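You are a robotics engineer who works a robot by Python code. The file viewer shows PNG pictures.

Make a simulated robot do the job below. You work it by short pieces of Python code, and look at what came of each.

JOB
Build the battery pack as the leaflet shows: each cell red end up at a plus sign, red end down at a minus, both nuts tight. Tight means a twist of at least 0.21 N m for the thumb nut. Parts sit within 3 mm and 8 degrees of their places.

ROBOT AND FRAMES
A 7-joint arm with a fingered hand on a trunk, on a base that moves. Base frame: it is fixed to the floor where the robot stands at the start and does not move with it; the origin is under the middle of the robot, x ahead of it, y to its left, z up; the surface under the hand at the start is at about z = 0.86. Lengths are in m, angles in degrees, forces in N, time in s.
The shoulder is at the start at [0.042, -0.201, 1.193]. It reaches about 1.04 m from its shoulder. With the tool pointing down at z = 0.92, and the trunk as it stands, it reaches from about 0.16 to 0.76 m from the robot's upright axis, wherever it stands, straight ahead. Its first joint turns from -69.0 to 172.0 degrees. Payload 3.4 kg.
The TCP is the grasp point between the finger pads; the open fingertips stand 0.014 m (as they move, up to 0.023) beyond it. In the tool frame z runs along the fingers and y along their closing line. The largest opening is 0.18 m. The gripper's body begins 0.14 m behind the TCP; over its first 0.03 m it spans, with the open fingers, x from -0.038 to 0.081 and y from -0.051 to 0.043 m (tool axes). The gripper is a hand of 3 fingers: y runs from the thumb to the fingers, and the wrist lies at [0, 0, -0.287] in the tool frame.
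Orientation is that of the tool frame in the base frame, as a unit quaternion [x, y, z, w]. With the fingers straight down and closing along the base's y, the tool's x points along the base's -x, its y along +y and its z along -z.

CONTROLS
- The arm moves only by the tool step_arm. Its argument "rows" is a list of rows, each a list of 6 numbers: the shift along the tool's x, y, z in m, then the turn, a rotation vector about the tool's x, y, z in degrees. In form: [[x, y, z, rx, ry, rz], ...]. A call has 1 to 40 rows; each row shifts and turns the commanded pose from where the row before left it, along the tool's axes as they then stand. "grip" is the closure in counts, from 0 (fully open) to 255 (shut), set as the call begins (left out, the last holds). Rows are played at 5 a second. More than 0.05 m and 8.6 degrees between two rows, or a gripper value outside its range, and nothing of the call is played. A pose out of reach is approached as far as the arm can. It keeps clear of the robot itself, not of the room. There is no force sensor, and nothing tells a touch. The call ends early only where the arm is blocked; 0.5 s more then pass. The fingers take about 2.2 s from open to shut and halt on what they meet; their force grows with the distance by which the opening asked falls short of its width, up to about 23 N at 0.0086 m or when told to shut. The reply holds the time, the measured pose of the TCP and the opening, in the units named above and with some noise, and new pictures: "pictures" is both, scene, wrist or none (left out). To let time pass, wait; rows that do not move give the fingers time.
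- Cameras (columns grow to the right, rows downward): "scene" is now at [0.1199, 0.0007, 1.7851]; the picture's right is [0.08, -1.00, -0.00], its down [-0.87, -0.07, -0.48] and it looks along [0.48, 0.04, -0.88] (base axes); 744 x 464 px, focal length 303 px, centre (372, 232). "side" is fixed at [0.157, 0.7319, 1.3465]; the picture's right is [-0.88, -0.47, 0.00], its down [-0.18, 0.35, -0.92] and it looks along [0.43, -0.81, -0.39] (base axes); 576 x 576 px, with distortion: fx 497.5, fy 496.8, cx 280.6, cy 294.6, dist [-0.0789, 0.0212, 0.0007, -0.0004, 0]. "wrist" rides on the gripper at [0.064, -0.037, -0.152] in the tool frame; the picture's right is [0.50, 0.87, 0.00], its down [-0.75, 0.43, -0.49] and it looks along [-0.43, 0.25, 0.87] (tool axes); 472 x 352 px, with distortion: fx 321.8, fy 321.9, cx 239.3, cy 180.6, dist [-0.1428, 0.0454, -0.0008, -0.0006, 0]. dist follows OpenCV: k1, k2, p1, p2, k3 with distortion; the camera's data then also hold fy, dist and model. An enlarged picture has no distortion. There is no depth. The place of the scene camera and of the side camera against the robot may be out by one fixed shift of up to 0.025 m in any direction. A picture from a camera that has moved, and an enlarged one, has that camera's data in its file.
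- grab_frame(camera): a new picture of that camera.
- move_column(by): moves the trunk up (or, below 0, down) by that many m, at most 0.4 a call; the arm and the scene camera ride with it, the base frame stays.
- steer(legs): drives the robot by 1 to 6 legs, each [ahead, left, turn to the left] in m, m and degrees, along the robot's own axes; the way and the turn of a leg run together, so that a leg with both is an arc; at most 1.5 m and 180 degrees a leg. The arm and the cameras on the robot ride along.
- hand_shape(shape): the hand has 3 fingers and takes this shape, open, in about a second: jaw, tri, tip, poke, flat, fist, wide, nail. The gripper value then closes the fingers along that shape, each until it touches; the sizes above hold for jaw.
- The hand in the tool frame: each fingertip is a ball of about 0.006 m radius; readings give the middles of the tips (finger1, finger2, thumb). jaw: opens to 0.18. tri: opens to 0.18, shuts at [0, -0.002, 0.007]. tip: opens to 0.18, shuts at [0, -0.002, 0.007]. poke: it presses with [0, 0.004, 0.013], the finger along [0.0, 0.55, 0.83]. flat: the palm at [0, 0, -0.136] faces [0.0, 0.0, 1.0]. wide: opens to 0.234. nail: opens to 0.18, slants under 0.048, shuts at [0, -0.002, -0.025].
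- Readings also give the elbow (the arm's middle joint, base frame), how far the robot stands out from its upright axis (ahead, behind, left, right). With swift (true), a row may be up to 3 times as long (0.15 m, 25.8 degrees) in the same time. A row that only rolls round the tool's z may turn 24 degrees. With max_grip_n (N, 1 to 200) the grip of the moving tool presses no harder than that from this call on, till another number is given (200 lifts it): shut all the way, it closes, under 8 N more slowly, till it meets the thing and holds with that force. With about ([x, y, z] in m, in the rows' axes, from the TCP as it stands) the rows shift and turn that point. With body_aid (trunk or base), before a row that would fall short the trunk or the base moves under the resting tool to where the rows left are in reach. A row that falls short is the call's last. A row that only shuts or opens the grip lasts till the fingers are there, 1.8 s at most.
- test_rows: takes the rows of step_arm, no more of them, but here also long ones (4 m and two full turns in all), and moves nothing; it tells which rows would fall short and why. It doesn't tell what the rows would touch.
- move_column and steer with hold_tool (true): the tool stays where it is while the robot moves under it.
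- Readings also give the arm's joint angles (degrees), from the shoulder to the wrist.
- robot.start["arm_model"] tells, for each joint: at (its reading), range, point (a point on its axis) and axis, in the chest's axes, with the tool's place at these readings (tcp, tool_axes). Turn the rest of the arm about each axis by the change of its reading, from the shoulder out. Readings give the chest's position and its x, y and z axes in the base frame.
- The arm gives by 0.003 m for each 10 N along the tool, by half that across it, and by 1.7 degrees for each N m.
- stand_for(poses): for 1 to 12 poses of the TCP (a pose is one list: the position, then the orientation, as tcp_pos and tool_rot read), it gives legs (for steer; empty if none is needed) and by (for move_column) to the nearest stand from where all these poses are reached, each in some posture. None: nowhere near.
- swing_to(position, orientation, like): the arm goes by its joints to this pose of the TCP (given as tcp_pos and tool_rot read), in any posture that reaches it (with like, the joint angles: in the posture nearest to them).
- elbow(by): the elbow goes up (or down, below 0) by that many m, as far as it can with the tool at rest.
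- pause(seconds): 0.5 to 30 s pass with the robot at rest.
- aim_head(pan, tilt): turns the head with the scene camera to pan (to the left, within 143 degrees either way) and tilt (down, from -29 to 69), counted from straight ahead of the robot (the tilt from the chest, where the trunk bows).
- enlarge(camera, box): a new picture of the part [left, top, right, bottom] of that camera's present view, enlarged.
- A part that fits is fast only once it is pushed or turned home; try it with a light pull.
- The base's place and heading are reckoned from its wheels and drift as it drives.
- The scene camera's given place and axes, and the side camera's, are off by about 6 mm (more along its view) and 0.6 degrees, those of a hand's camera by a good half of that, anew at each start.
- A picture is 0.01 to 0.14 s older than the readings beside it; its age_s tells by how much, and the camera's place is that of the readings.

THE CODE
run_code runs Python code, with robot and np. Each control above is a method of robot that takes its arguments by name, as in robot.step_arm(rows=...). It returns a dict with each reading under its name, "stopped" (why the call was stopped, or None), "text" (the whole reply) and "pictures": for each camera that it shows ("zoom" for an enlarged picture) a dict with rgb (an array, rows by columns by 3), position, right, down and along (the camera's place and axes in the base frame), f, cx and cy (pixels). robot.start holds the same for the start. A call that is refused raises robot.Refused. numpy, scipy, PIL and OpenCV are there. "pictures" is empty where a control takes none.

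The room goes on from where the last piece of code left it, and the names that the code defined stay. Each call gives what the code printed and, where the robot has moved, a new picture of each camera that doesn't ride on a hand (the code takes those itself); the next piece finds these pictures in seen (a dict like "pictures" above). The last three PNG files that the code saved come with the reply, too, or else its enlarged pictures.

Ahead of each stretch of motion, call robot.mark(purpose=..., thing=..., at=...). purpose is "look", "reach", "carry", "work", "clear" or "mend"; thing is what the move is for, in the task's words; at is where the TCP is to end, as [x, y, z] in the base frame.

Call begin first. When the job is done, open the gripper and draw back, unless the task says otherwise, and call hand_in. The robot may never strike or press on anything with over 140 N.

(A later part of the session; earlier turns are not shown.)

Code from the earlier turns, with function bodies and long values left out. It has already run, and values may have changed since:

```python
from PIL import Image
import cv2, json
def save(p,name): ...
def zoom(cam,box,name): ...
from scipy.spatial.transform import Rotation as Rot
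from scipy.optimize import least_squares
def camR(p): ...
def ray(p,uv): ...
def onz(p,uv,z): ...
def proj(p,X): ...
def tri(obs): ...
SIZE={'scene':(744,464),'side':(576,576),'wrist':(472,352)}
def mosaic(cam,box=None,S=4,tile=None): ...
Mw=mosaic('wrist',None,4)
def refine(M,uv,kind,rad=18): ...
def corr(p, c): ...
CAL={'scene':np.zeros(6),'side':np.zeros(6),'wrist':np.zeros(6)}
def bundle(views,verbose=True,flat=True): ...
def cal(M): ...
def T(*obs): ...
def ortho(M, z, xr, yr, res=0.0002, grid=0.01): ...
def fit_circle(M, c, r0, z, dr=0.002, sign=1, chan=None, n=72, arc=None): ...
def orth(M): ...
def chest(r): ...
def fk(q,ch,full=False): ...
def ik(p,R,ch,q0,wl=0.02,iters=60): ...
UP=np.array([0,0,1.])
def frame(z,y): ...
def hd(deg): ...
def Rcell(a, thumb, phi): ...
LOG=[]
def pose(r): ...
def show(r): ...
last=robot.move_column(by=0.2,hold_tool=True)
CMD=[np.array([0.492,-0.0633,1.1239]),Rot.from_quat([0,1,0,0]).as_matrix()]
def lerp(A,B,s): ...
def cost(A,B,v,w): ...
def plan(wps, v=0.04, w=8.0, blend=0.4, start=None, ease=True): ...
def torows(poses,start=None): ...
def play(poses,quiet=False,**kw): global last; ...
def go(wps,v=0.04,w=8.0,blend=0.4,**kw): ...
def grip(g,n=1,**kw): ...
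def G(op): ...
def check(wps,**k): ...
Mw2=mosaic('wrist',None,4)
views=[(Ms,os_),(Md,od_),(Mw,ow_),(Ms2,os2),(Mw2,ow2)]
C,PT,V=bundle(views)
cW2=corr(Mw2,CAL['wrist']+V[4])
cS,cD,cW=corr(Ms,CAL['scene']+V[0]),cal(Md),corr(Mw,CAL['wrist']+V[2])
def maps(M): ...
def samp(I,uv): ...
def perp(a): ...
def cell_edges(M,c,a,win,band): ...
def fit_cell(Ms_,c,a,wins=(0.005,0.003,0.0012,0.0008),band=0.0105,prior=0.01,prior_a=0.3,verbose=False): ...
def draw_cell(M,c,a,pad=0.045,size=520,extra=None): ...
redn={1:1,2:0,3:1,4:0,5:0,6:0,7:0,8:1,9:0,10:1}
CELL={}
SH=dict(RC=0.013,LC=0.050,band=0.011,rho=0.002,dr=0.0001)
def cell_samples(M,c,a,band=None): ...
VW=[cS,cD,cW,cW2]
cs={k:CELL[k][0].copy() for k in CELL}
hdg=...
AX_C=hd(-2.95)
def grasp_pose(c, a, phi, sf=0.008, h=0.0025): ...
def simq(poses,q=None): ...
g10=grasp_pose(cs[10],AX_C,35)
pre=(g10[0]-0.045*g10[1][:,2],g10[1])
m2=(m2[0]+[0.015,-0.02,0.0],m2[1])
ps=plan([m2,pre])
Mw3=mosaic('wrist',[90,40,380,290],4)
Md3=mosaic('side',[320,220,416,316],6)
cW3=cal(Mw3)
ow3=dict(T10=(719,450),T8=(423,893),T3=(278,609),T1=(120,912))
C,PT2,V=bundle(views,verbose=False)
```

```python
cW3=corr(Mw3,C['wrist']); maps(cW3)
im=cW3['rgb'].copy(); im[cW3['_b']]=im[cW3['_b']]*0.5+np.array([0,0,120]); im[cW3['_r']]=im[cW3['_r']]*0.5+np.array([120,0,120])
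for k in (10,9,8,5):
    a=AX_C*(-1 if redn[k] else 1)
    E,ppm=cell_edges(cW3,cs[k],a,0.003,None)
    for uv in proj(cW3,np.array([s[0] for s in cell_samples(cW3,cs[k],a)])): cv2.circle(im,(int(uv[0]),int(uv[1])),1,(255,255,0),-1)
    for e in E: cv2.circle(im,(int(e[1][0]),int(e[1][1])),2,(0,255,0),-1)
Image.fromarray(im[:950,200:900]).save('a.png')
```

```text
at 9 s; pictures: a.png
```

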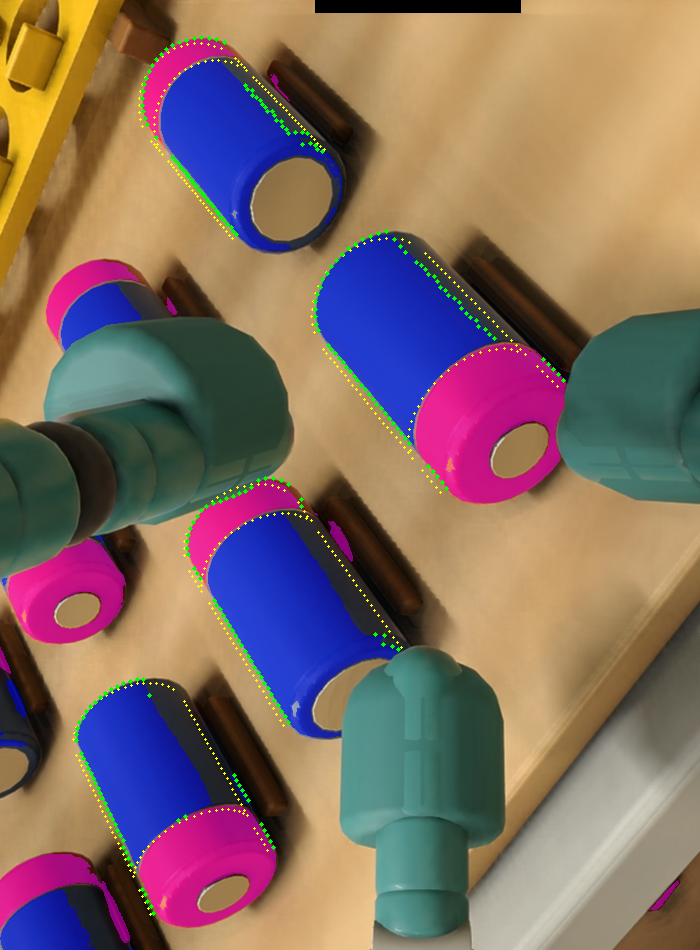

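```python
def maps(M):
    if '_b2' not in M:
        im=cv2.GaussianBlur(M['rgb'].astype(np.float32),(0,0),0.8); R_,G_,B_=im[...,0],im[...,1],im[...,2]; s=R_+G_+B_+30
        M['_im']=im
        M['_b2']=(np.clip(((B_-G_)/s+0.012)/0.04,0,1)*np.clip(((B_-R_)/s+0.05)/0.07,0,1)).astype(np.float32)
        M['_r']=(np.clip(((R_-G_)/s-0.2)/0.1,0,1)*np.clip((0.14-(G_-B_)/s)/0.05,0,1)).astype(np.float32)
        M['_t']=(((G_-R_)/s>0.10)&((B_-G_)/s<0.02)).astype(np.float32)
    return M
def cell_edges(M,c,a,win,band=None):
    maps(M); S=cell_samples(M,c,a); X=np.array([s[0] for s in S]); N=np.array([s[1] for s in S])
    q=proj(M,X); dq=proj(M,X+N*0.001)-q
    tg=np.array([a if s[2] in('r','b') else np.cross(a,s[0]-c) for s in S]); tg/=np.linalg.norm(tg,axis=1)[:,None]
    tq=proj(M,X+tg*0.001)-q; nq=np.stack([tq[:,1],-tq[:,0]],1); nq/=np.linalg.norm(nq,axis=1)[:,None]; nq*=np.sign((nq*dq).sum(1))[:,None]
    ppm=M['f']/np.linalg.norm(c-M['position']); k=max(4,int(win*ppm)); ts=np.arange(-k-6,k+6.01,0.5)
    uv=q[:,None,:]+ts[None,:,None]*nq[:,None,:]
    B=samp(M['_b2'],uv);Rr=samp(M['_r'],uv);Tt=samp(M['_t'],uv);I=samp(M['_im'],uv)
    H,W=M['_r'].shape; E=[]; J=np.arange(12,len(ts)-12)
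    for i,s in enumerate(S):
        if uv[i,:,0].min()<1 or uv[i,:,1].min()<1 or uv[i,:,0].max()>W-2 or uv[i,:,1].max()>H-2: continue
        ins=B[i] if s[2] in('b','band','eb') else Rr[i]
        outs=Rr[i] if s[2]=='band' else 1-np.maximum(B[i],Rr[i])
        ci=np.concatenate([[0],np.cumsum(ins)]); co=np.concatenate([[0],np.cumsum(outs)])
        a_in=(ci[J-3]-ci[J-12])/9; a_out=(co[J+13]-co[J+4])/9
        g=np.linalg.norm(np.gradient(I[i],axis=0),axis=1)*2
        sc=(a_in>0.35)*(a_out>0.5)*(a_in+a_out)*g[J]
        if sc.max()<6: continue
        j=J[sc.argmax()]; sl=slice(j-4,j+5); ww=g[sl]**2
        teal=Tt[i,j+4:j+12].mean()>0.5
        E.append((i,q[i]+nq[i]*(ww*ts[sl]).sum()/ww.sum(),nq[i],0.25 if teal else 1.0,s[2]))
    return E,ppm
def fit_cell(Ms_,c,a,wins=(0.005,0.003,0.0012,0.0008),prior=0.01,prior_a=0.3,verbose=False):
    c=np.array(c,float); a=np.array(a,float); a/=np.linalg.norm(a); c0,a0=c.copy(),a.copy()
    for win in wins:
        Es=[cell_edges(M,c,a,win) for M in Ms_]; u,v=perp(a)
        def un(x):
            aa=a+u*x[3]+v*x[4]; return c+x[:3],aa/np.linalg.norm(aa)
        def res(x,split=False):
            cc,aa=un(x); r=[]
            for M,(E,ppm) in zip(Ms_,Es):
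                if not E: r.append(np.zeros(0)); continue
                S=cell_samples(M,cc,aa); q=proj(M,np.array([S[e[0]][0] for e in E])); k=np.linalg.norm(cc-M['position'])*ppm/M['f']
                r.append(((q-np.array([e[1] for e in E]))*np.array([e[2] for e in E])).sum(1)*k/max(0.6,ppm*0.00015)*np.array([e[3] for e in E]))
            if split: return r
            return np.concatenate(r)
        fs=max(1,win/0.0012)
        def full(x):
            r=res(x); cc,aa=un(x); return np.concatenate([np.sign(r)*fs*np.sqrt(np.log1p((r/fs)**2)),(cc-c0)/prior,(aa-a0)/prior_a])
        s=least_squares(full,np.zeros(5),x_scale=[1e-3]*3+[0.03]*2,max_nfev=25); rr=res(s.x,True); c,a=un(s.x)
    if verbose:
        for M,(E,ppm),r in zip(Ms_,Es,rr):
            kinds=np.array([e[4] for e in E]); print('  ',M['cam'],{str(k):(int((kinds==k).sum()),round(float(np.median(r[kinds==k])),2),round(float(np.median(np.abs(r[kinds==k]))),2)) for k in sorted(set(kinds))})
    return c,a
CAL.update(C); PT=PT2
cS,cD,cW,cS2,cW2=[corr(M,CAL[M['cam']]+V[i]) for i,(M,o) in enumerate(views[:5])]
cW3=cal(Mw3); cD3=cal(Md3)
for k in cs:
    a=AX_C*(-1 if redn[k] else 1); cs[k]=fit_cell([cS,cD,cW,cW2],cs[k],a,wins=(0.002,0.001),prior_a=0.002)[0]; print(k,cs[k])
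for k in (10,9,8,5):
    a=AX_C*(-1 if redn[k] else 1); c,aa=fit_cell([cW3],cs[k],a,prior_a=0.003); c2,a2=fit_cell([cW3,cD3],cs[k],a,verbose=True); print(k,(c-cs[k])*1000,(c2-cs[k])*1000,a2)
```

```text
1 [ 0.5777 -0.1778  0.8867]
2 [ 0.5738 -0.2326  0.8865]
3 [ 0.5722 -0.2875  0.8865]
4 [ 0.5683 -0.3423  0.8864]
5 [ 0.5656 -0.3974  0.8861]
6 [ 0.4918 -0.1733  0.8867]
7 [ 0.489  -0.2281  0.8866]
8 [ 0.4874 -0.2832  0.8863]
9 [ 0.4836 -0.3382  0.8862]
10 [ 0.4819 -0.3931  0.886 ]
   wrist {'b': (23, -0.25, 0.34), 'band': (19, -0.05, 0.39), 'eb': (20, -0.5, 0.5), 'r': (10, -1.2, 1.2)}
   side {'b': (26, 0.06, 0.24), 'band': (19, 0.19, 0.2), 'eb': (18, 0.35, 0.35), 'r': (10, 0.18, 0.5)}
10 [-2.0008 -0.6898  1.7938] [ 0.042   0.0696 -0.0018] [-0.9987  0.0501 -0.0077]
   wrist {'b': (27, -0.06, 0.12), 'band': (18, 0.43, 0.5), 'er': (18, -0.76, 1.2), 'r': (6, -0.3, 0.42)}
   side {'b': (13, 0.41, 0.44), 'band': (16, -0.18, 0.21), 'er': (19, -0.06, 0.17), 'r': (4, 0.33, 0.33)}
9 [-3.1011 -1.786   2.3725] [-0.0651  0.1405 -0.0436] [ 0.9986 -0.0536 -0.002 ]
   wrist {'b': (40, -2.72, 2.72), 'band': (21, -0.04, 0.1), 'eb': (19, 0.27, 0.56), 'r': (10, -3.26, 3.26)}
   side {'b': (13, 0.02, 0.17), 'band': (20, 0.45, 0.45), 'eb': (20, 0.06, 0.08), 'r': (7, 0.67, 0.69)}
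8 [-2.8464 -2.7437  2.2042] [ 0.0463  0.0222 -0.2466] [-0.9987  0.0505 -0.007 ]
   wrist {'b': (30, -0.09, 0.24), 'band': (18, 1.0, 1.0), 'er': (21, -1.35, 1.35), 'r': (2, -0.04, 0.07)}
   side {'b': (38, 0.32, 0.4), 'band': (15, -0.01, 0.08), 'er': (18, 0.02, 0.09), 'r': (4, 0.95, 0.95)}
5 [-4.6154 -0.9784  2.5046] [-0.0213  0.0023 -0.0012] [ 0.9984 -0.0559  0.0053]
at 9 s; pictures: none, as the robot has not moved
```

```python
def err():
    p,R=pose(last); return p-CMD[0]
def comp(P,e=None):
    return (np.array(P[0])-(err() if e is None else e),P[1])+tuple(P[2:])
g10=grasp_pose(cs[10],AX_C,35)
go([comp((g10[0]+[0,0,0.003],g10[1]))],v=0.015); print(g10[0],last['fingertips'])
Mw4=mosaic('wrist',[150,70,360,260],4); save(Mw4,'a.png')
Md4=mosaic('side',[320,220,416,316],6); save(Md4,'b.png')
Ms4=mosaic('scene',[430,240,554,317],6); save(Ms4,'c.png')
```

```text
t 10.4 rows 5 tcp [ 0.4664 -0.3927  0.8997] err mm [1.4 1.2 1.1] deg [-0.13  0.1   0.05] open 0.0389 q [19.1, 80.8, -82.8, 113.3, -43.9, -43.9, -53.9]
[ 0.4651 -0.3923  0.897 ] [[0.023, 0.0139, 0.0087], [-0.0229, 0.0128, 0.0075], [0.0004, -0.0258, 0.0086]]
at 10 s; pictures: scene, side, a.png, b.png, c.png
```

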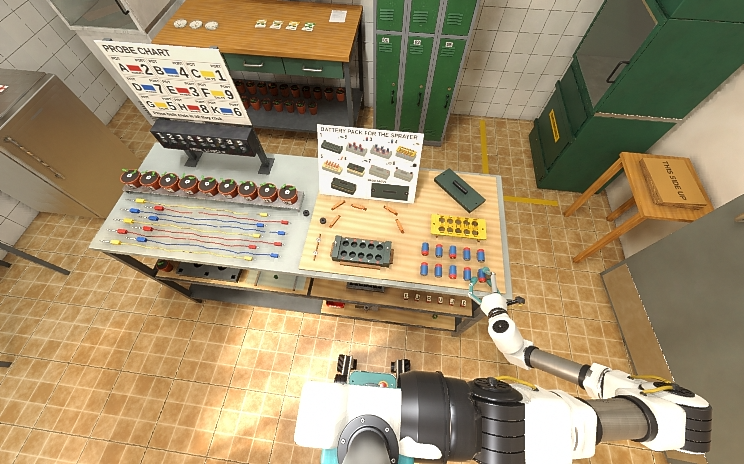

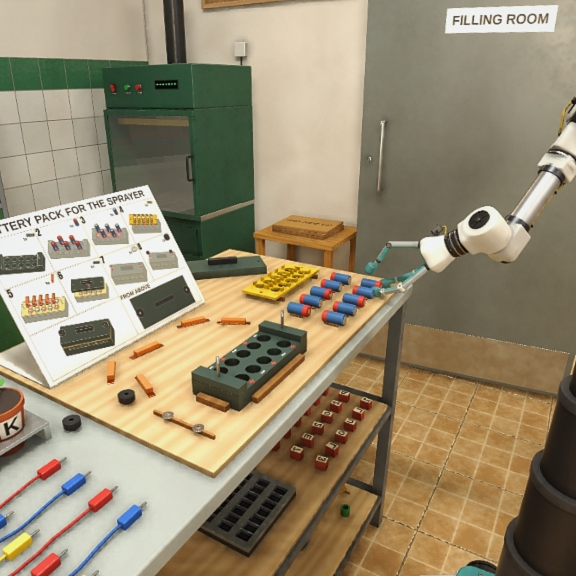

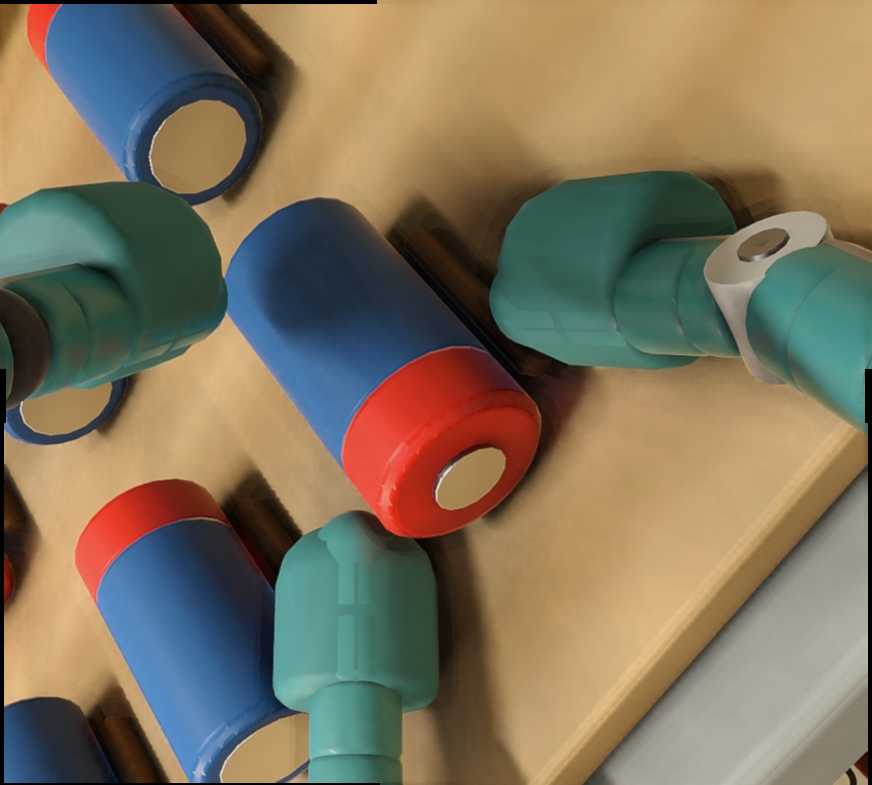

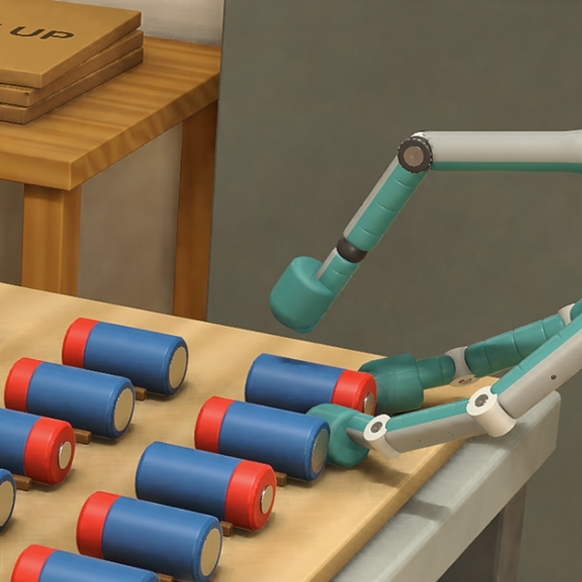

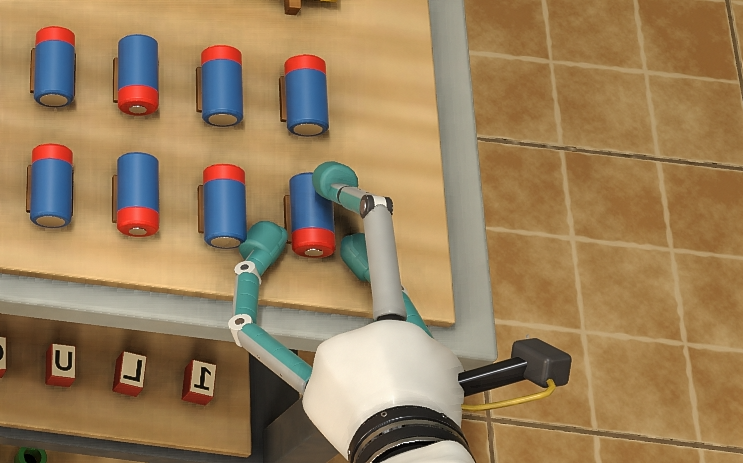

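```python
go([comp(g10)],v=0.015); print(g10[0],last['fingertips'])
z=zoom('side',[345,255,409,319],'a.png')
z=zoom('wrist',[250,90,368,178],'b.png')
```

```text
t 11.1 rows 1 tcp [ 0.463  -0.3921  0.8974] err mm [-0.7  1.3  1.5] deg [-0.1  -0.01  0.16] open 0.0389 q [18.9, 80.7, -82.9, 113.1, -44.4, -44.1, -53.5]
[ 0.4651 -0.3923  0.897 ] [[0.023, 0.0139, 0.0087], [-0.0229, 0.0128, 0.0075], [0.0004, -0.0258, 0.0086]]
at 11 s; pictures: scene, side, a.png, b.png
```

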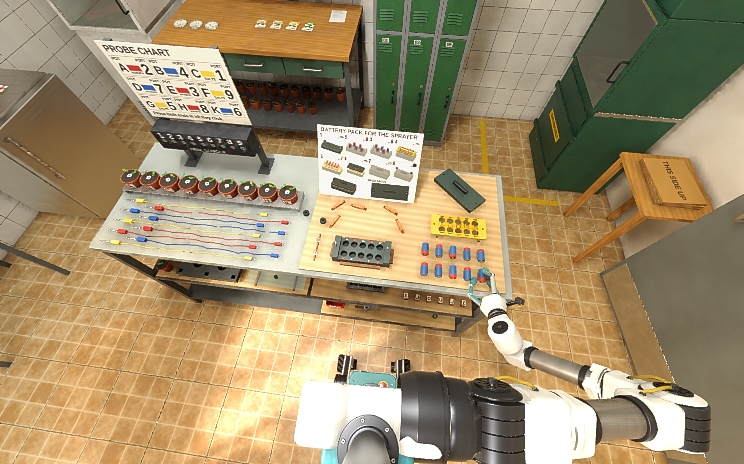

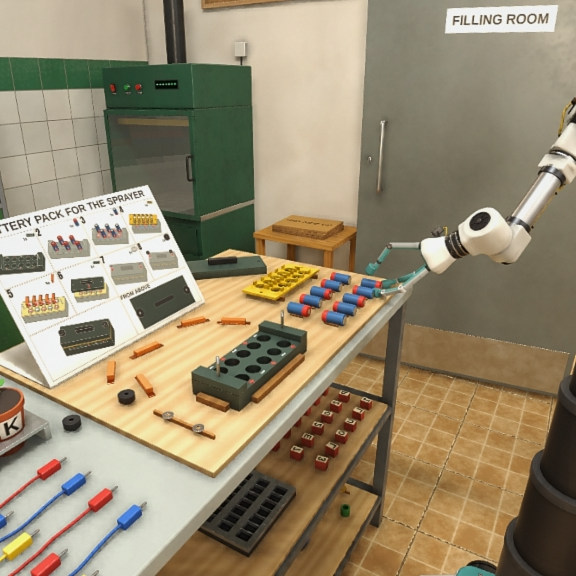

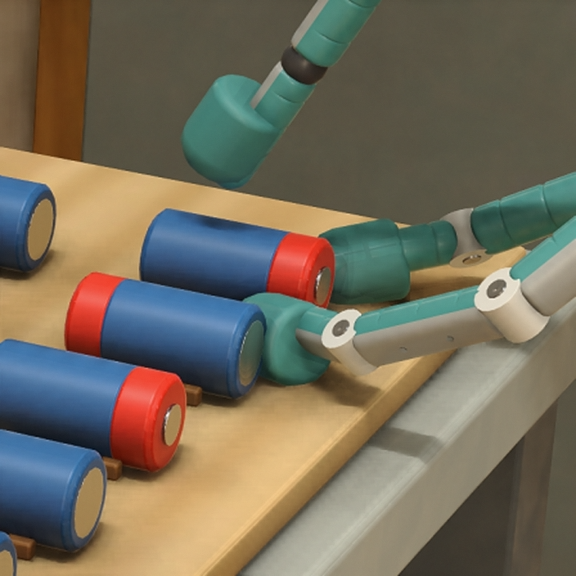

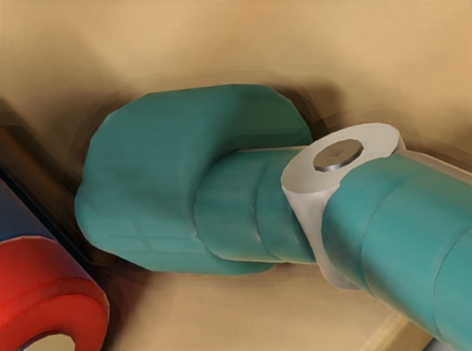

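```python
for i in range(4):
    r=robot.grab_frame(camera='wrist'); w=r['pictures']['wrist']; print(w['position'],w['along'],[k for k in r.keys()])
Mw5=mosaic('wrist',[180,90,330,230],4); 
for M in (Mw3,Mw4,Mw5):
    cM=cal(M); c2,a2=fit_cell([cM,cD3],cs[10],-AX_C,prior_a=0.002); c1,a1=fit_cell([cM],cs[10],-AX_C,prior_a=0.002)
    print(M['position'],(c2-cs[10])*1000,'in cam axes',camR(cM).T@(c1-cs[10])*1000)
for r in LOG[-3:]:
    p,R=pose(r); print(p, p+R@[0.064,-0.037,-0.152], fk(r['joint angles'],chest(r))[0], r['chest position'])
```

```text
[ 0.3599 -0.4508  1.0149] [ 0.5917  0.3976 -0.7013] ['stopped', 'text', 'taken', 'pictures']
[ 0.3599 -0.4508  1.0149] [ 0.5917  0.3976 -0.7013] ['stopped', 'text', 'taken', 'pictures']
[ 0.3599 -0.4508  1.0149] [ 0.5917  0.3976 -0.7013] ['stopped', 'text', 'taken', 'pictures']
[ 0.3599 -0.4508  1.0149] [ 0.5917  0.3976 -0.7013] ['stopped', 'text', 'taken', 'pictures']
[ 0.3225 -0.446   1.0435] [0.0108 0.0735 0.0041] in cam axes [ 0.118   0.5368 -2.6701]
[ 0.3625 -0.4513  1.0166] [ 0.1574 -0.4565 -0.232 ] in cam axes [ 0.3268 -0.4015 -0.3268]
[ 0.3599 -0.4508  1.0149] [ 0.204  -0.4108 -0.1435] in cam axes [ 0.2149 -0.3921 -0.6927]
[ 0.4274 -0.3878  0.9253] [ 0.3214 -0.4465  1.0431] [ 0.4247 -0.3862  0.9288] [0.0017, -0.0082, 1.3934]
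[ 0.4664 -0.3927  0.8997] [ 0.3602 -0.4511  1.0175] [ 0.463  -0.3907  0.9026] [0.002, -0.0083, 1.3934]
[ 0.463  -0.3921  0.8974] [ 0.3567 -0.4508  1.015 ] [ 0.4616 -0.3909  0.9011] [0.002, -0.0082, 1.3934]
at 11 s; pictures: 140_zoom.png, 141_zoom.png, 142_zoom.png
```

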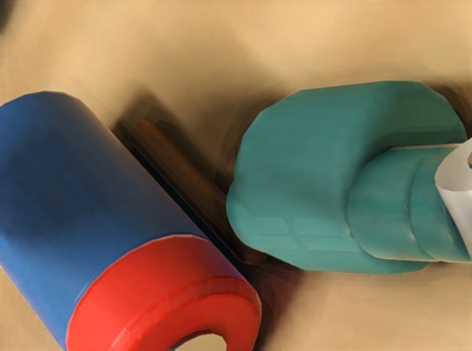

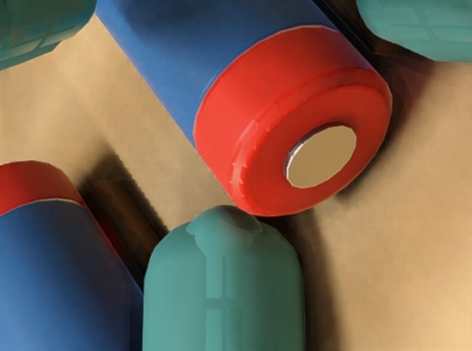

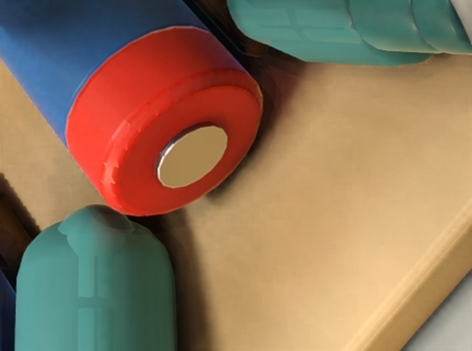

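```python
tl=np.radians(29.49); al=np.array([-np.sin(tl)*0.866025,np.sin(tl)*0.5,np.cos(tl)]); ri=np.array([0.5,0.866025,0])
RM=np.stack([ri,np.cross(al,ri),al],1); OFF=np.array([0.0641,-0.037,-0.152])
def tool_of(M):
    R=camR(M)@RM.T; return np.array(M['position'])-R@OFF,R
def crop(M,uv,h,size=400):
    s=size/(2*h); A=np.array([[s,0,size/2-s*uv[0]],[0,s,size/2-s*uv[1]]]); return cv2.warpAffine(M['rgb'],A,(size,size),flags=cv2.INTER_CUBIC),A,s
def tipview(M,cM,tips,tool=None):
    p,R=tool_of(M) if tool is None else tool; ims=[]
    for t in tips:
        X=p+R@np.array(t); q=proj(cM,X)[0]; d=np.linalg.norm(X-cM['position']); im,A,s=crop(M,q,0.014*M['f']/d)
        v=(X-cM['position'])/d; u1,u2=perp(v); th=np.linspace(0,2*np.pi,60)
        for uv in proj(cM,X+0.006*(np.outer(np.cos(th),u1)+np.outer(np.sin(th),u2))): cv2.circle(im,tuple(int(round(x)) for x in A@[uv[0],uv[1],1]),1,(255,0,0),-1)
        ims.append(im)
    return np.hstack(ims)
for M,r in [(Mw,robot.start),(Mw2,LOG[0]),(Mw3,LOG[1]),(Mw4,LOG[2]),(Mw5,LOG[3])]:
    p,R=tool_of(M); p2,R2=pose(r); print((p-p2)*1000,np.degrees(Rot.from_matrix(R@R2.T).as_rotvec()))
Image.fromarray(np.vstack([tipview(Mw4,cal(Mw4),last['fingertips']),tipview(Mw,cal(Mw),robot.start['fingertips'])])).save('a.png')
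```

```text
[ 2.5211 -0.3092 -0.2614] [-0.0037  0.2572  0.0007]
[ 2.005   0.1831 -0.8095] [0.0029 0.0354 0.0274]
[1.3075 0.4049 0.4407] [-0.0808 -0.0852 -0.0107]
[ 2.295   0.101  -0.8226] [ 0.042  -0.0228  0.0506]
[ 3.1443  0.2328 -0.0622] [ 0.0864  0.0429 -0.0171]
at 11 s; pictures: a.png
```

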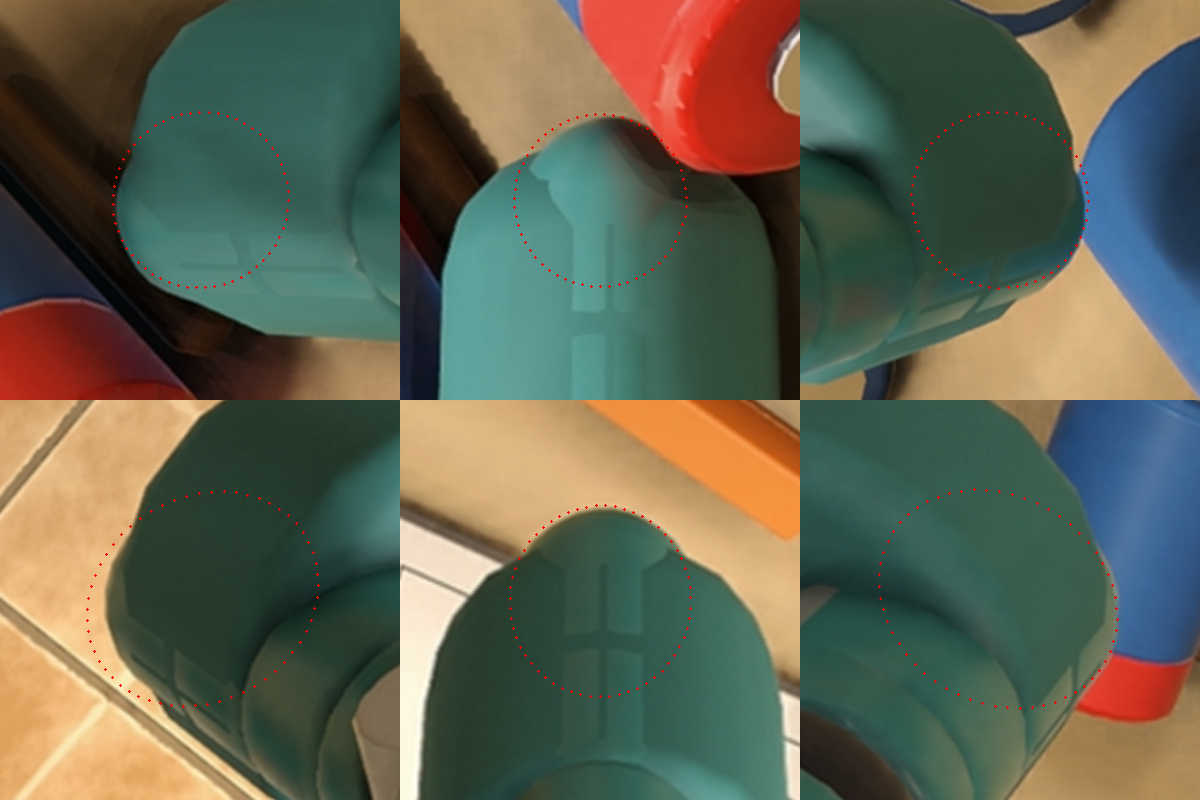

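```python
def tool():
    w=robot.grab_frame(camera='wrist')['pictures']['wrist']; return tool_of(w)
def err(): return tool()[0]-CMD[0]
def erot(): return tool()[1]@CMD[1].T
def comp(P,e=None,rot=False):
    T_=tool(); e=T_[0]-CMD[0] if e is None else e
    R=(T_[1]@CMD[1].T).T@P[1] if rot else P[1]
    return (np.array(P[0])-e,R)+tuple(P[2:])
def box_at(cam,X,half,M=None):
    M=robot.grab_frame(camera=cam)['pictures'][cam] if M is None else M
    cM=corr(M,CAL[cam]); q=proj(cM,X)[0]; h=half*M['f']/np.linalg.norm(X-cM['position']); W,H=SIZE[cam]
    return q,h
def shot(cam,X,half=0.04,S=None):
    # sharp picture round the point X
    q,h=box_at(cam,np.array(X,float),half); W,H=SIZE[cam]
    if cam=='wrist':
        b=[max(0,q[0]-h),max(0,q[1]-h),min(W,q[0]+h),min(H,q[1]+h)]; return mosaic(cam,b,S or 3)
    hw,hh=max(h*W/H,W/12),max(h,H/12); x=np.clip(q[0],hw,W-hw); y=np.clip(q[1],hh,H-hh)
    M=robot.enlarge(camera=cam,box=[int(round(t)) for t in (x-hw,y-hh,x+hw,y+hh)])['pictures']['zoom']; M=dict(M); M['cam']=cam; return M
def inhand(c,a,cams=('wrist','side'),wins=(0.005,0.003,0.0012,0.0008),fn='a.png',verbose=True):
    Ms_=[shot(cam,c,0.035) for cam in cams]; cs_=[cal(M) for M in Ms_]
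    c,a=fit_cell(cs_,c,a,wins=wins,verbose=verbose)
    if fn: Image.fromarray(np.hstack([draw_cell(M,c,a) for M in cs_])).save(fn)
    p,R=tool_of(Ms_[0]); ct,at=R.T@(c-p),R.T@a
    print('cell world',c,a,'| tool',ct*1000,at,'phi',round(np.degrees(np.arctan2(-at[1]*np.sign(at[2]),abs(at[2]))),1))
    return c,a,ct,at,cs_
robot.mark(purpose='reach',thing='first cell (red end up)',at=g10[0].tolist())
grip(255,max_grip_n=15); print(last['fingertips'],err())
c,a,ct,at,_=inhand(cs[10],-AX_C)
```

```text
t 12.9 rows 1 tcp [ 0.4662 -0.3941  0.9011] err mm [ 2.5 -0.7  5.2] deg [-0.25 -0.37  0.08] open 0.014 q [19.0, 80.9, -82.7, 113.3, -44.5, -44.3, -53.4]
[[0.0076, -0.0025, 0.0033], [-0.0083, -0.0038, 0.0033], [0.0001, -0.0016, 0.0032]] [ 0.0038 -0.0004  0.0056]
   wrist {'eb': (18, -0.05, 0.52), 'r': (1, 0.18, 0.18)}
   side {'b': (15, -0.02, 0.06), 'band': (5, -0.27, 0.47), 'eb': (17, -0.01, 0.32), 'r': (5, 0.29, 0.29)}
cell world [ 0.4821 -0.3933  0.886 ] [-0.9908  0.1303  0.0368] | tool [-1.3089  4.4918 20.7472] [-0.0789  0.5348 -0.8413] phi 32.4
at 13 s; pictures: scene, side, a.png
```

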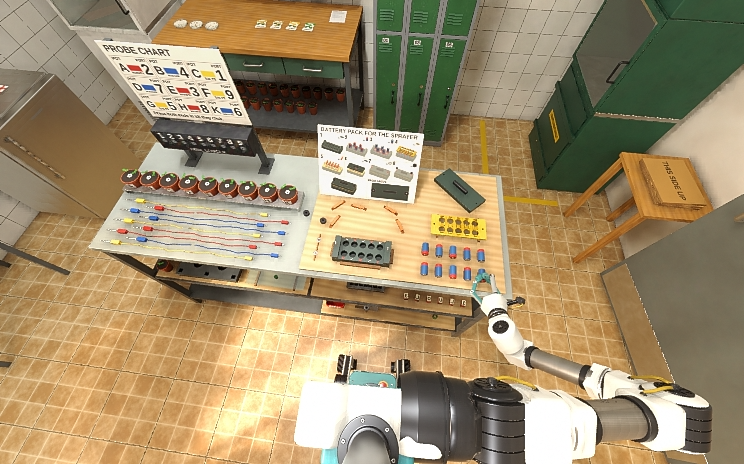

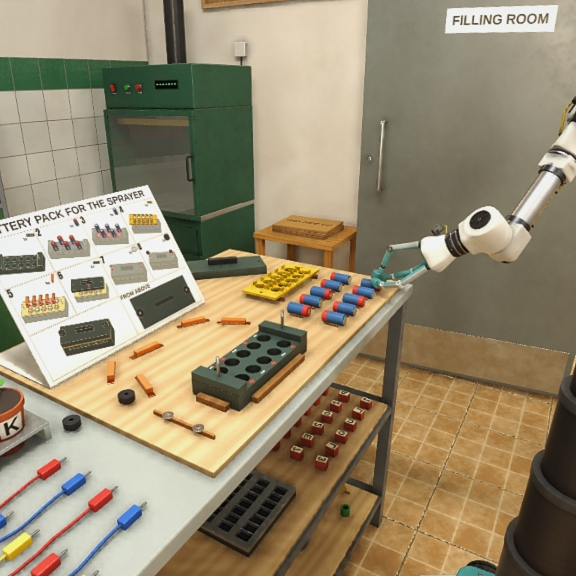

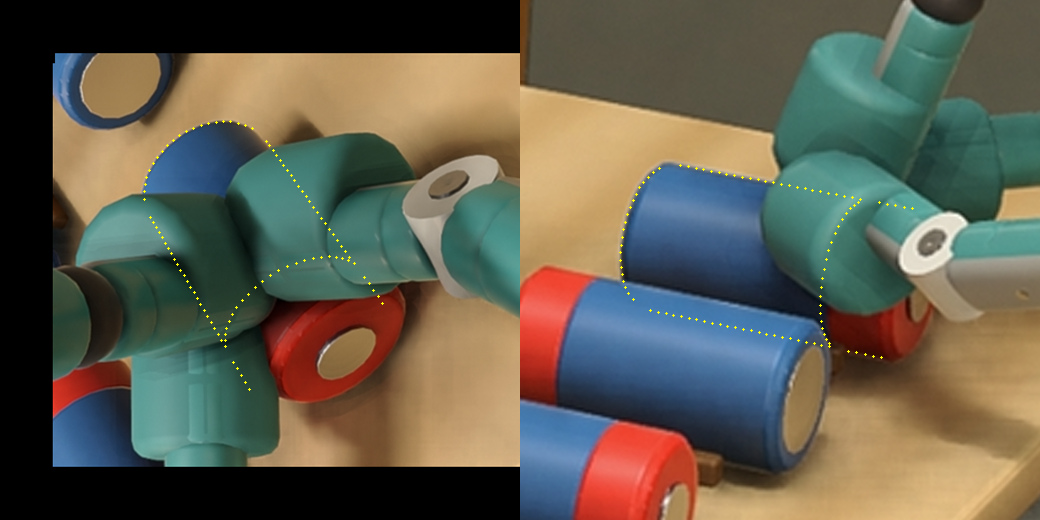

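```python
robot.mark(purpose='mend',thing='first cell (red end up)',at=[0.462,-0.392,0.893])
grip(G(0.037),max_grip_n=200); print(last['fingertips'],err())
c,a,ct,at,_=inhand(cs[10],-AX_C)
def sym_h(phi,Re=0.0188):
    k=np.sqrt(3)*np.cos(np.radians(phi)); b=2*np.arctan(k)-np.pi/2; return Re*np.sin(b)
print([(p,sym_h(p)) for p in (35,38,40,45,50)])
```

```text
t 14.0 rows 1 tcp [ 0.4631 -0.3928  0.8971] err mm [-0.6  0.6  1.2] deg [-0.06  0.17  0.09] open 0.0366 q [18.8, 80.6, -82.9, 113.1, -44.5, -44.1, -53.4]
[[0.0226, 0.0118, 0.0083], [-0.0215, 0.0128, 0.0073], [0.0004, -0.0251, 0.0071]] [0.0023 0.0023 0.0017]
   wrist {'b': (30, -0.68, 0.68), 'band': (21, 0.31, 0.33), 'eb': (14, -3.65, 3.77), 'r': (7, -0.93, 0.93)}
   side {'b': (26, 0.42, 0.7), 'band': (13, -0.23, 0.51), 'eb': (17, 0.5, 0.5), 'r': (5, 2.85, 2.85)}
cell world [ 0.4819 -0.3925  0.8865] [-0.9991  0.0389  0.0146] | tool [ 0.5717 -0.0607 19.4277] [ 0.0121  0.5624 -0.8268] phi 34.2
[(35, np.float64(0.0063208685883876965)), (38, np.float64(0.0056663853686194626)), (40, np.float64(0.0051791422734822085)), (45, np.float64(0.003760000000000002)), (50, np.float64(0.0020107459811429767))]
at 14 s; pictures: scene, side, a.png
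```

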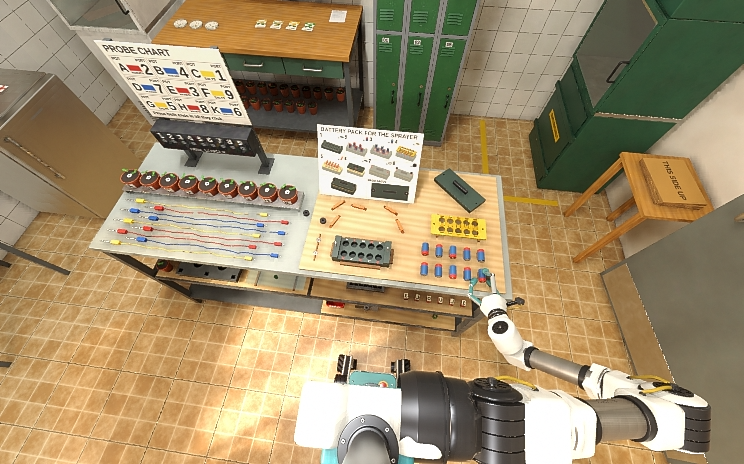

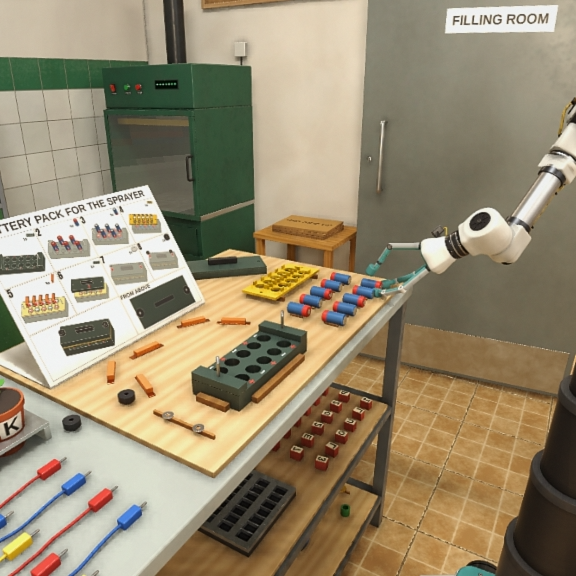

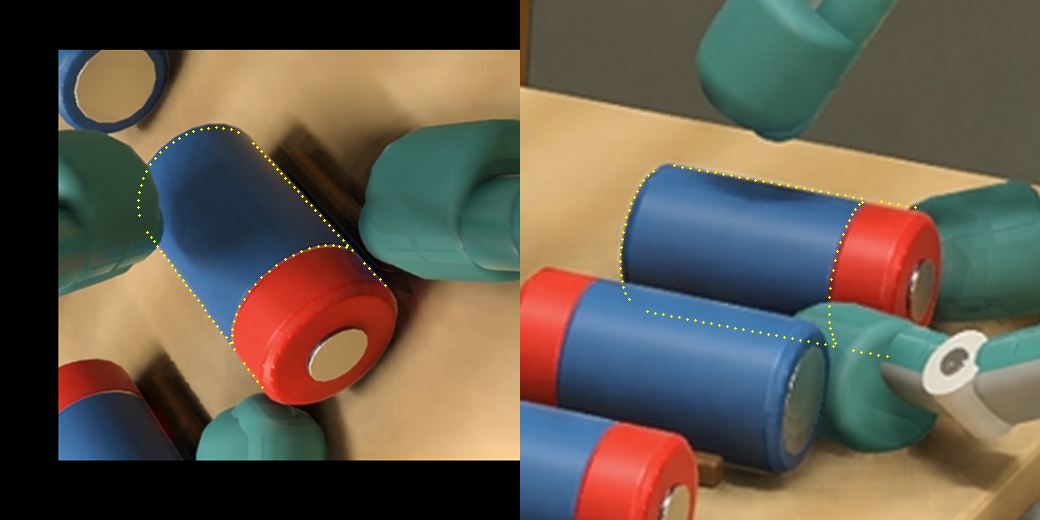

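```python
def grasp_pose(c,a,phi,sf=0.0065,h=None):
    h=sym_h(phi) if h is None else h
    R=Rcell(a,UP,phi); F=c-a*0.0245+a*sf-UP*h
    rf=np.sqrt(0.0188**2-h**2)/0.866
    return F-R@np.array([0,0.5*rf,0.0075]),R
def tipsw():
    p,R=tool(); return p+np.array(last['fingertips'])@R.T
def rel(c,a):
    T_=tipsw()-c; l=np.cross(UP,a); o=np.stack([T_@a+0.0245,T_@l,T_[:,2]],1); return np.round(np.c_[o,np.hypot(o[:,1],o[:,2])]*1000,1)
g10=grasp_pose(cs[10],AX_C,38); print(g10[0])
go([comp(g10)],v=0.015); print(last['fingertips'],tool()[0]-g10[0]); print(rel(cs[10],AX_C))
grip(G(0.026)); print(last['fingertips'],tool()[0]-g10[0]); print(rel(cs[10],AX_C))
c,a,ct,at,_=inhand(cs[10],-AX_C)
```

```text
[ 0.4644 -0.3922  0.8931]
t 14.8 rows 1 tcp [ 0.4617 -0.3935  0.8923] err mm [-0.4  1.   0.9] deg [0.09 0.14 0.19] open 0.0364 q [19.7, 81.2, -82.9, 114.1, -39.5, -42.1, -57.0]
[[0.0218, 0.0108, 0.0068], [-0.0211, 0.0121, 0.0068], [0.0004, -0.0251, 0.0071]] [-0.0003 -0.0005 -0.0003]
[[  5.4 -22.3  -5.9  23.1]
 [  4.6  20.6  -6.8  21.7]
 [ 27.8  -1.   22.2  22.2]]
t 15.8 rows 1 tcp [ 0.46   -0.3942  0.8927] err mm [-2.1  0.3  1.3] deg [0.02 0.28 0.16] open 0.0277 q [19.7, 81.3, -82.9, 114.1, -39.6, -42.1, -57.0]
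[[0.0165, 0.0077, 0.0069], [-0.0162, 0.0091, 0.0067], [-0.0001, -0.0174, 0.006]] [-0.0018 -0.0015 -0.0009]
[[  6.  -18.1  -4.2  18.6]
 [  4.9  14.6  -5.1  15.5]
 [ 20.7  -1.5  16.2  16.2]]
   wrist {'b': (14, -1.46, 1.46), 'band': (21, 0.18, 0.22), 'eb': (13, -0.03, 0.3), 'r': (5, -0.8, 0.8)}
   side {'b': (26, 0.26, 0.67), 'band': (12, -0.13, 0.15), 'eb': (18, 0.05, 0.09), 'r': (5, 0.18, 0.18)}
cell world [ 0.4818 -0.3944  0.8859] [-0.9988  0.0493  0.0073] | tool [-0.2891 -6.9522 18.9792] [-0.0005  0.612  -0.7909] phi 37.7
at 16 s; pictures: scene, side, a.png
```

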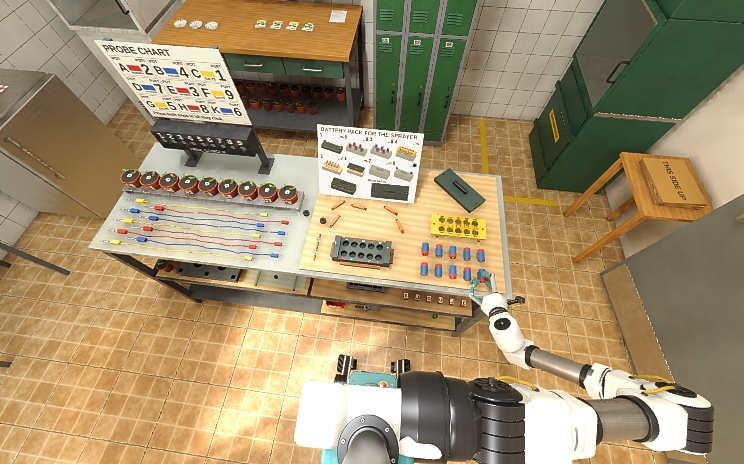

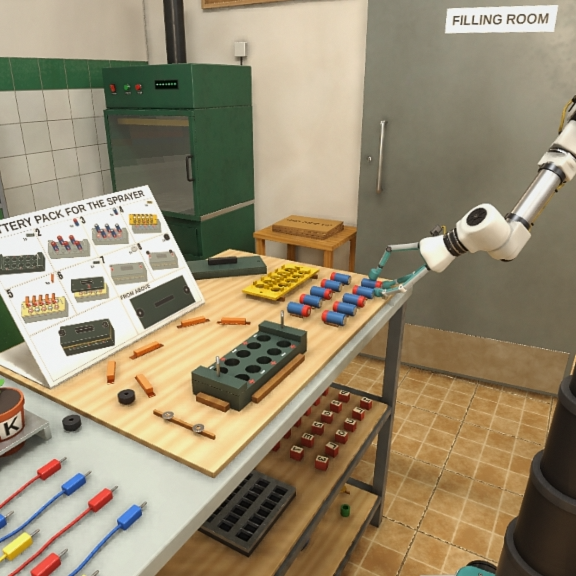

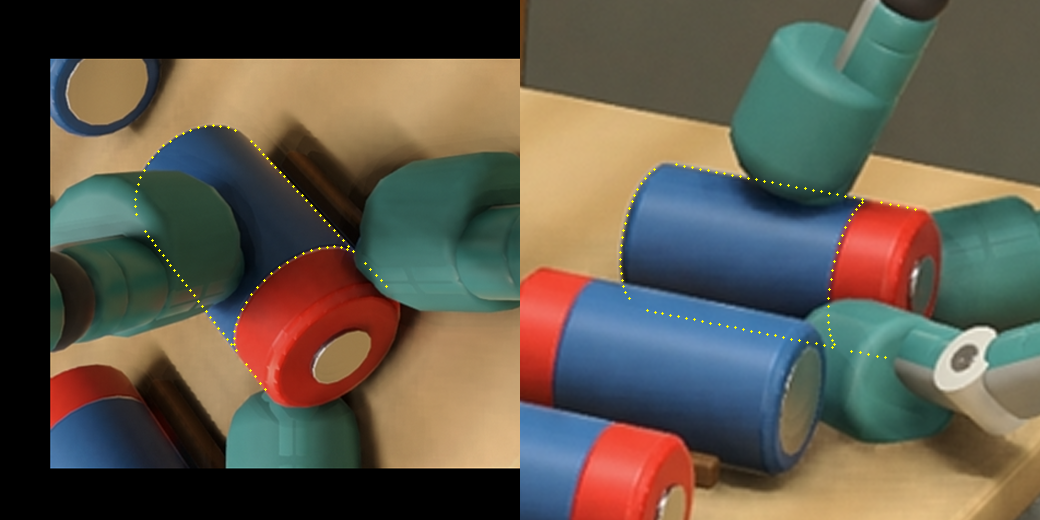

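```python
robot.mark(purpose='carry',thing='first cell (red end up)',at=[0.52,0.007,0.93])
go([(CMD[0]+[0,0,0.045],CMD[1])],v=0.015); print(last['fingertips'])
p,R=tool()
c,a,ct,at,_=inhand(p+R@ct,R@at,wins=(0.008,0.005,0.003,0.0012,0.0008))
```

```text
t 17.3 rows 5 tcp [ 0.4626 -0.3944  0.9362] err mm [ 0.5  0.1 -0.2] deg [0.09 0.14 0.19] open 0.025 q [20.9, 86.2, -81.5, 121.0, -34.5, -42.6, -61.2]
[[0.0144, 0.0082, 0.0067], [-0.0152, 0.0087, 0.0069], [0.0001, -0.0177, 0.0065]]
   wrist {'b': (2, -5.65, 5.74)}
   side {}
cell world [ 0.4825 -0.3913  0.9315] [-0.9993 -0.0338 -0.0166] | tool [-3.1207 -6.0031 17.0434] [ 0.0846  0.6282 -0.7734] phi 39.1
at 17 s; pictures: scene, side, a.png
```

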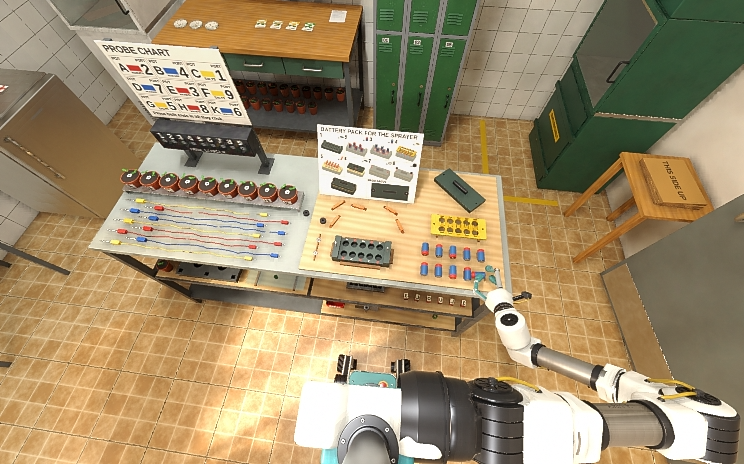

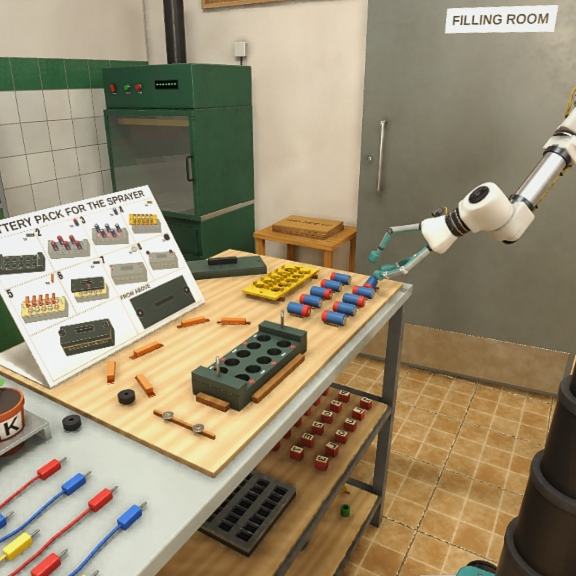

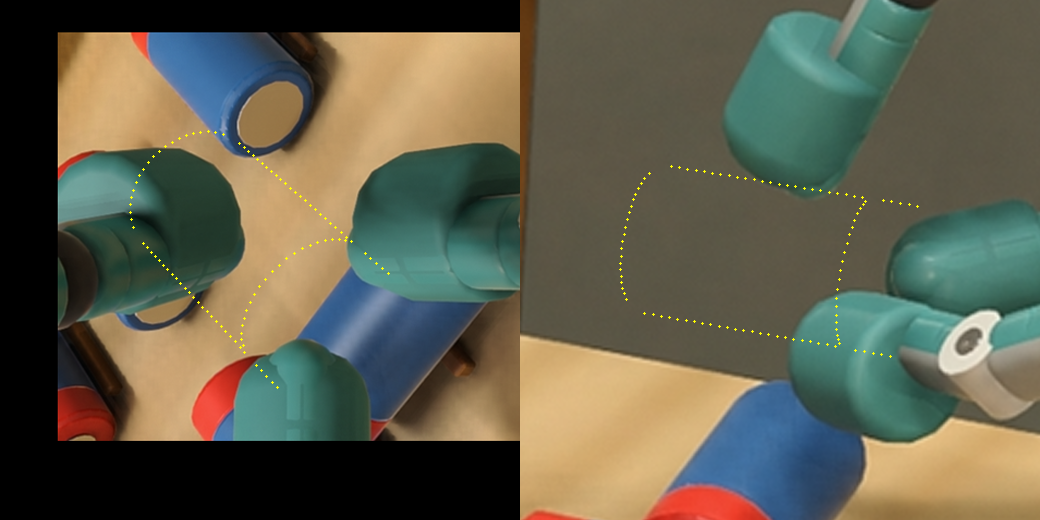

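```python
Ms5=mosaic('scene',[410,225,534,302],6); save(Ms5,'a.png')
Md5=mosaic('side',[320,230,416,326],6); save(Md5,'b.png')
Mw6=mosaic('wrist',[130,60,390,300],3); save(Mw6,'c.png')
```

```text
at 18 s; pictures: a.png, b.png, c.png
```

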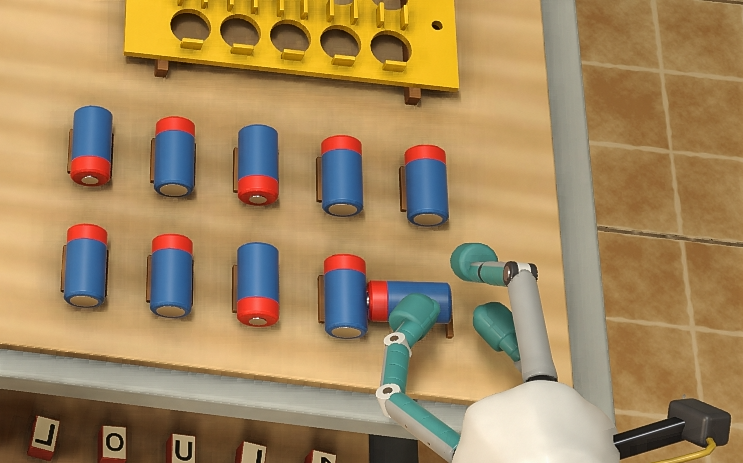

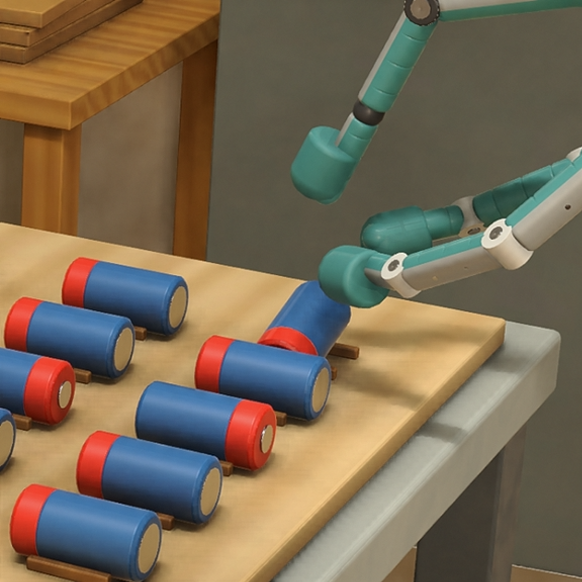

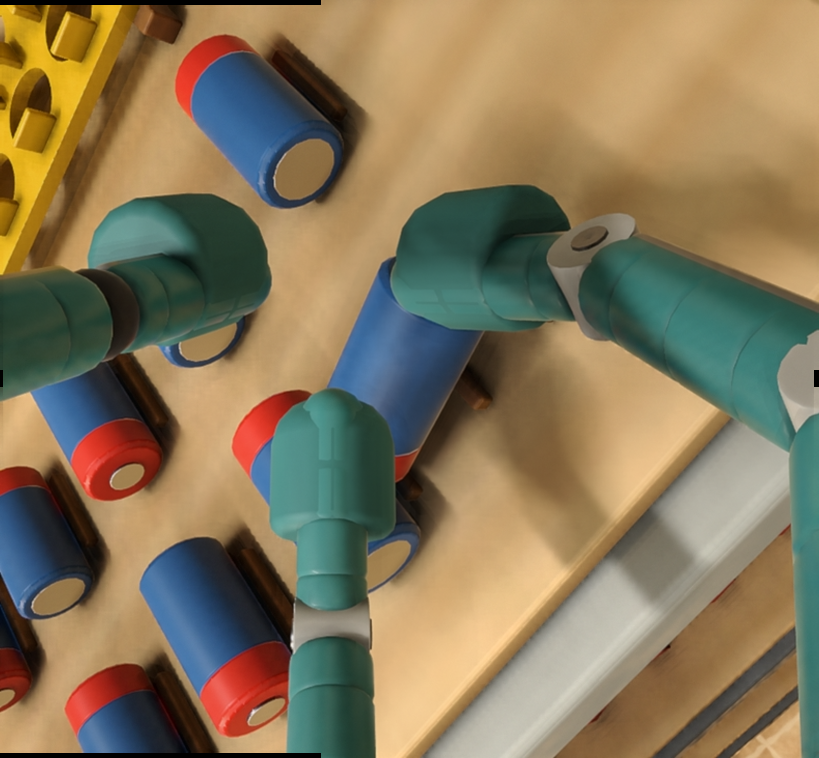

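```python
cS5,cD5,cW6=cal(Ms5),cal(Md5),cal(Mw6)
c0=onz(cS5,(410,302),0.8895); print(c0)
c,a=fit_cell([cS5,cD5,cW6],c0,hd(87),verbose=True); print(c,a)
Ms_=[cal(shot(cam,c,0.04)) for cam in ('scene','side','wrist')]
c2,a2=fit_cell(Ms_,c,a,wins=(0.002,0.001)); print(c2,a2)
Image.fromarray(np.hstack([draw_cell(M,c2,a2) for M in Ms_])).save('a.png')
c9,a9=fit_cell([cS5,cD5],cs[9],AX_C); print('cell 9',c9-cs[9],a9)
# a rail end of cell 6 / cell 1 in two views
z=zoom('side',[300,285,372,345],'b.png'); zD=cal(dict(z,cam='side'))
im=z['rgb'].copy(); l=hd(87.05)
for s in (-0.0155,0.0155):
    for (y,h) in ((0.0137,0.8725),(0.0137,0.8765),(0.0105,0.8765)):
        uv=proj(zD,np.array([cs[6][0],cs[6][1],h])+AX_C*s+l*y)[0]; cv2.circle(im,(int(uv[0]),int(uv[1])),1,(255,255,0),-1)
Image.fromarray(im).resize((1152,1152),Image.BICUBIC).save('b.png')
```

```text
[ 0.481  -0.3786  0.8895]
   scene {'b': (29, 1.17, 1.17), 'band': (16, 1.56, 1.56), 'eb': (21, 0.19, 0.67), 'r': (10, 0.03, 3.07)}
   side {'b': (43, 2.01, 2.58), 'band': (17, -2.28, 2.28), 'eb': (10, 5.58, 5.58), 'r': (3, 4.17, 4.17)}
   wrist {'b': (45, 0.26, 0.54), 'band': (4, 6.28, 6.28), 'er': (1, -0.65, 0.65), 'r': (3, 0.32, 0.32)}
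[ 0.4807 -0.3769  0.8927] [ 0.0933  0.9547 -0.2826]
[ 0.4807 -0.377   0.8926] [ 0.0911  0.9546 -0.2835]
cell 9 [-0.     -0.0005 -0.0001] [ 0.9985 -0.0551 -0.006 ]
at 18 s; pictures: a.png, b.png
```

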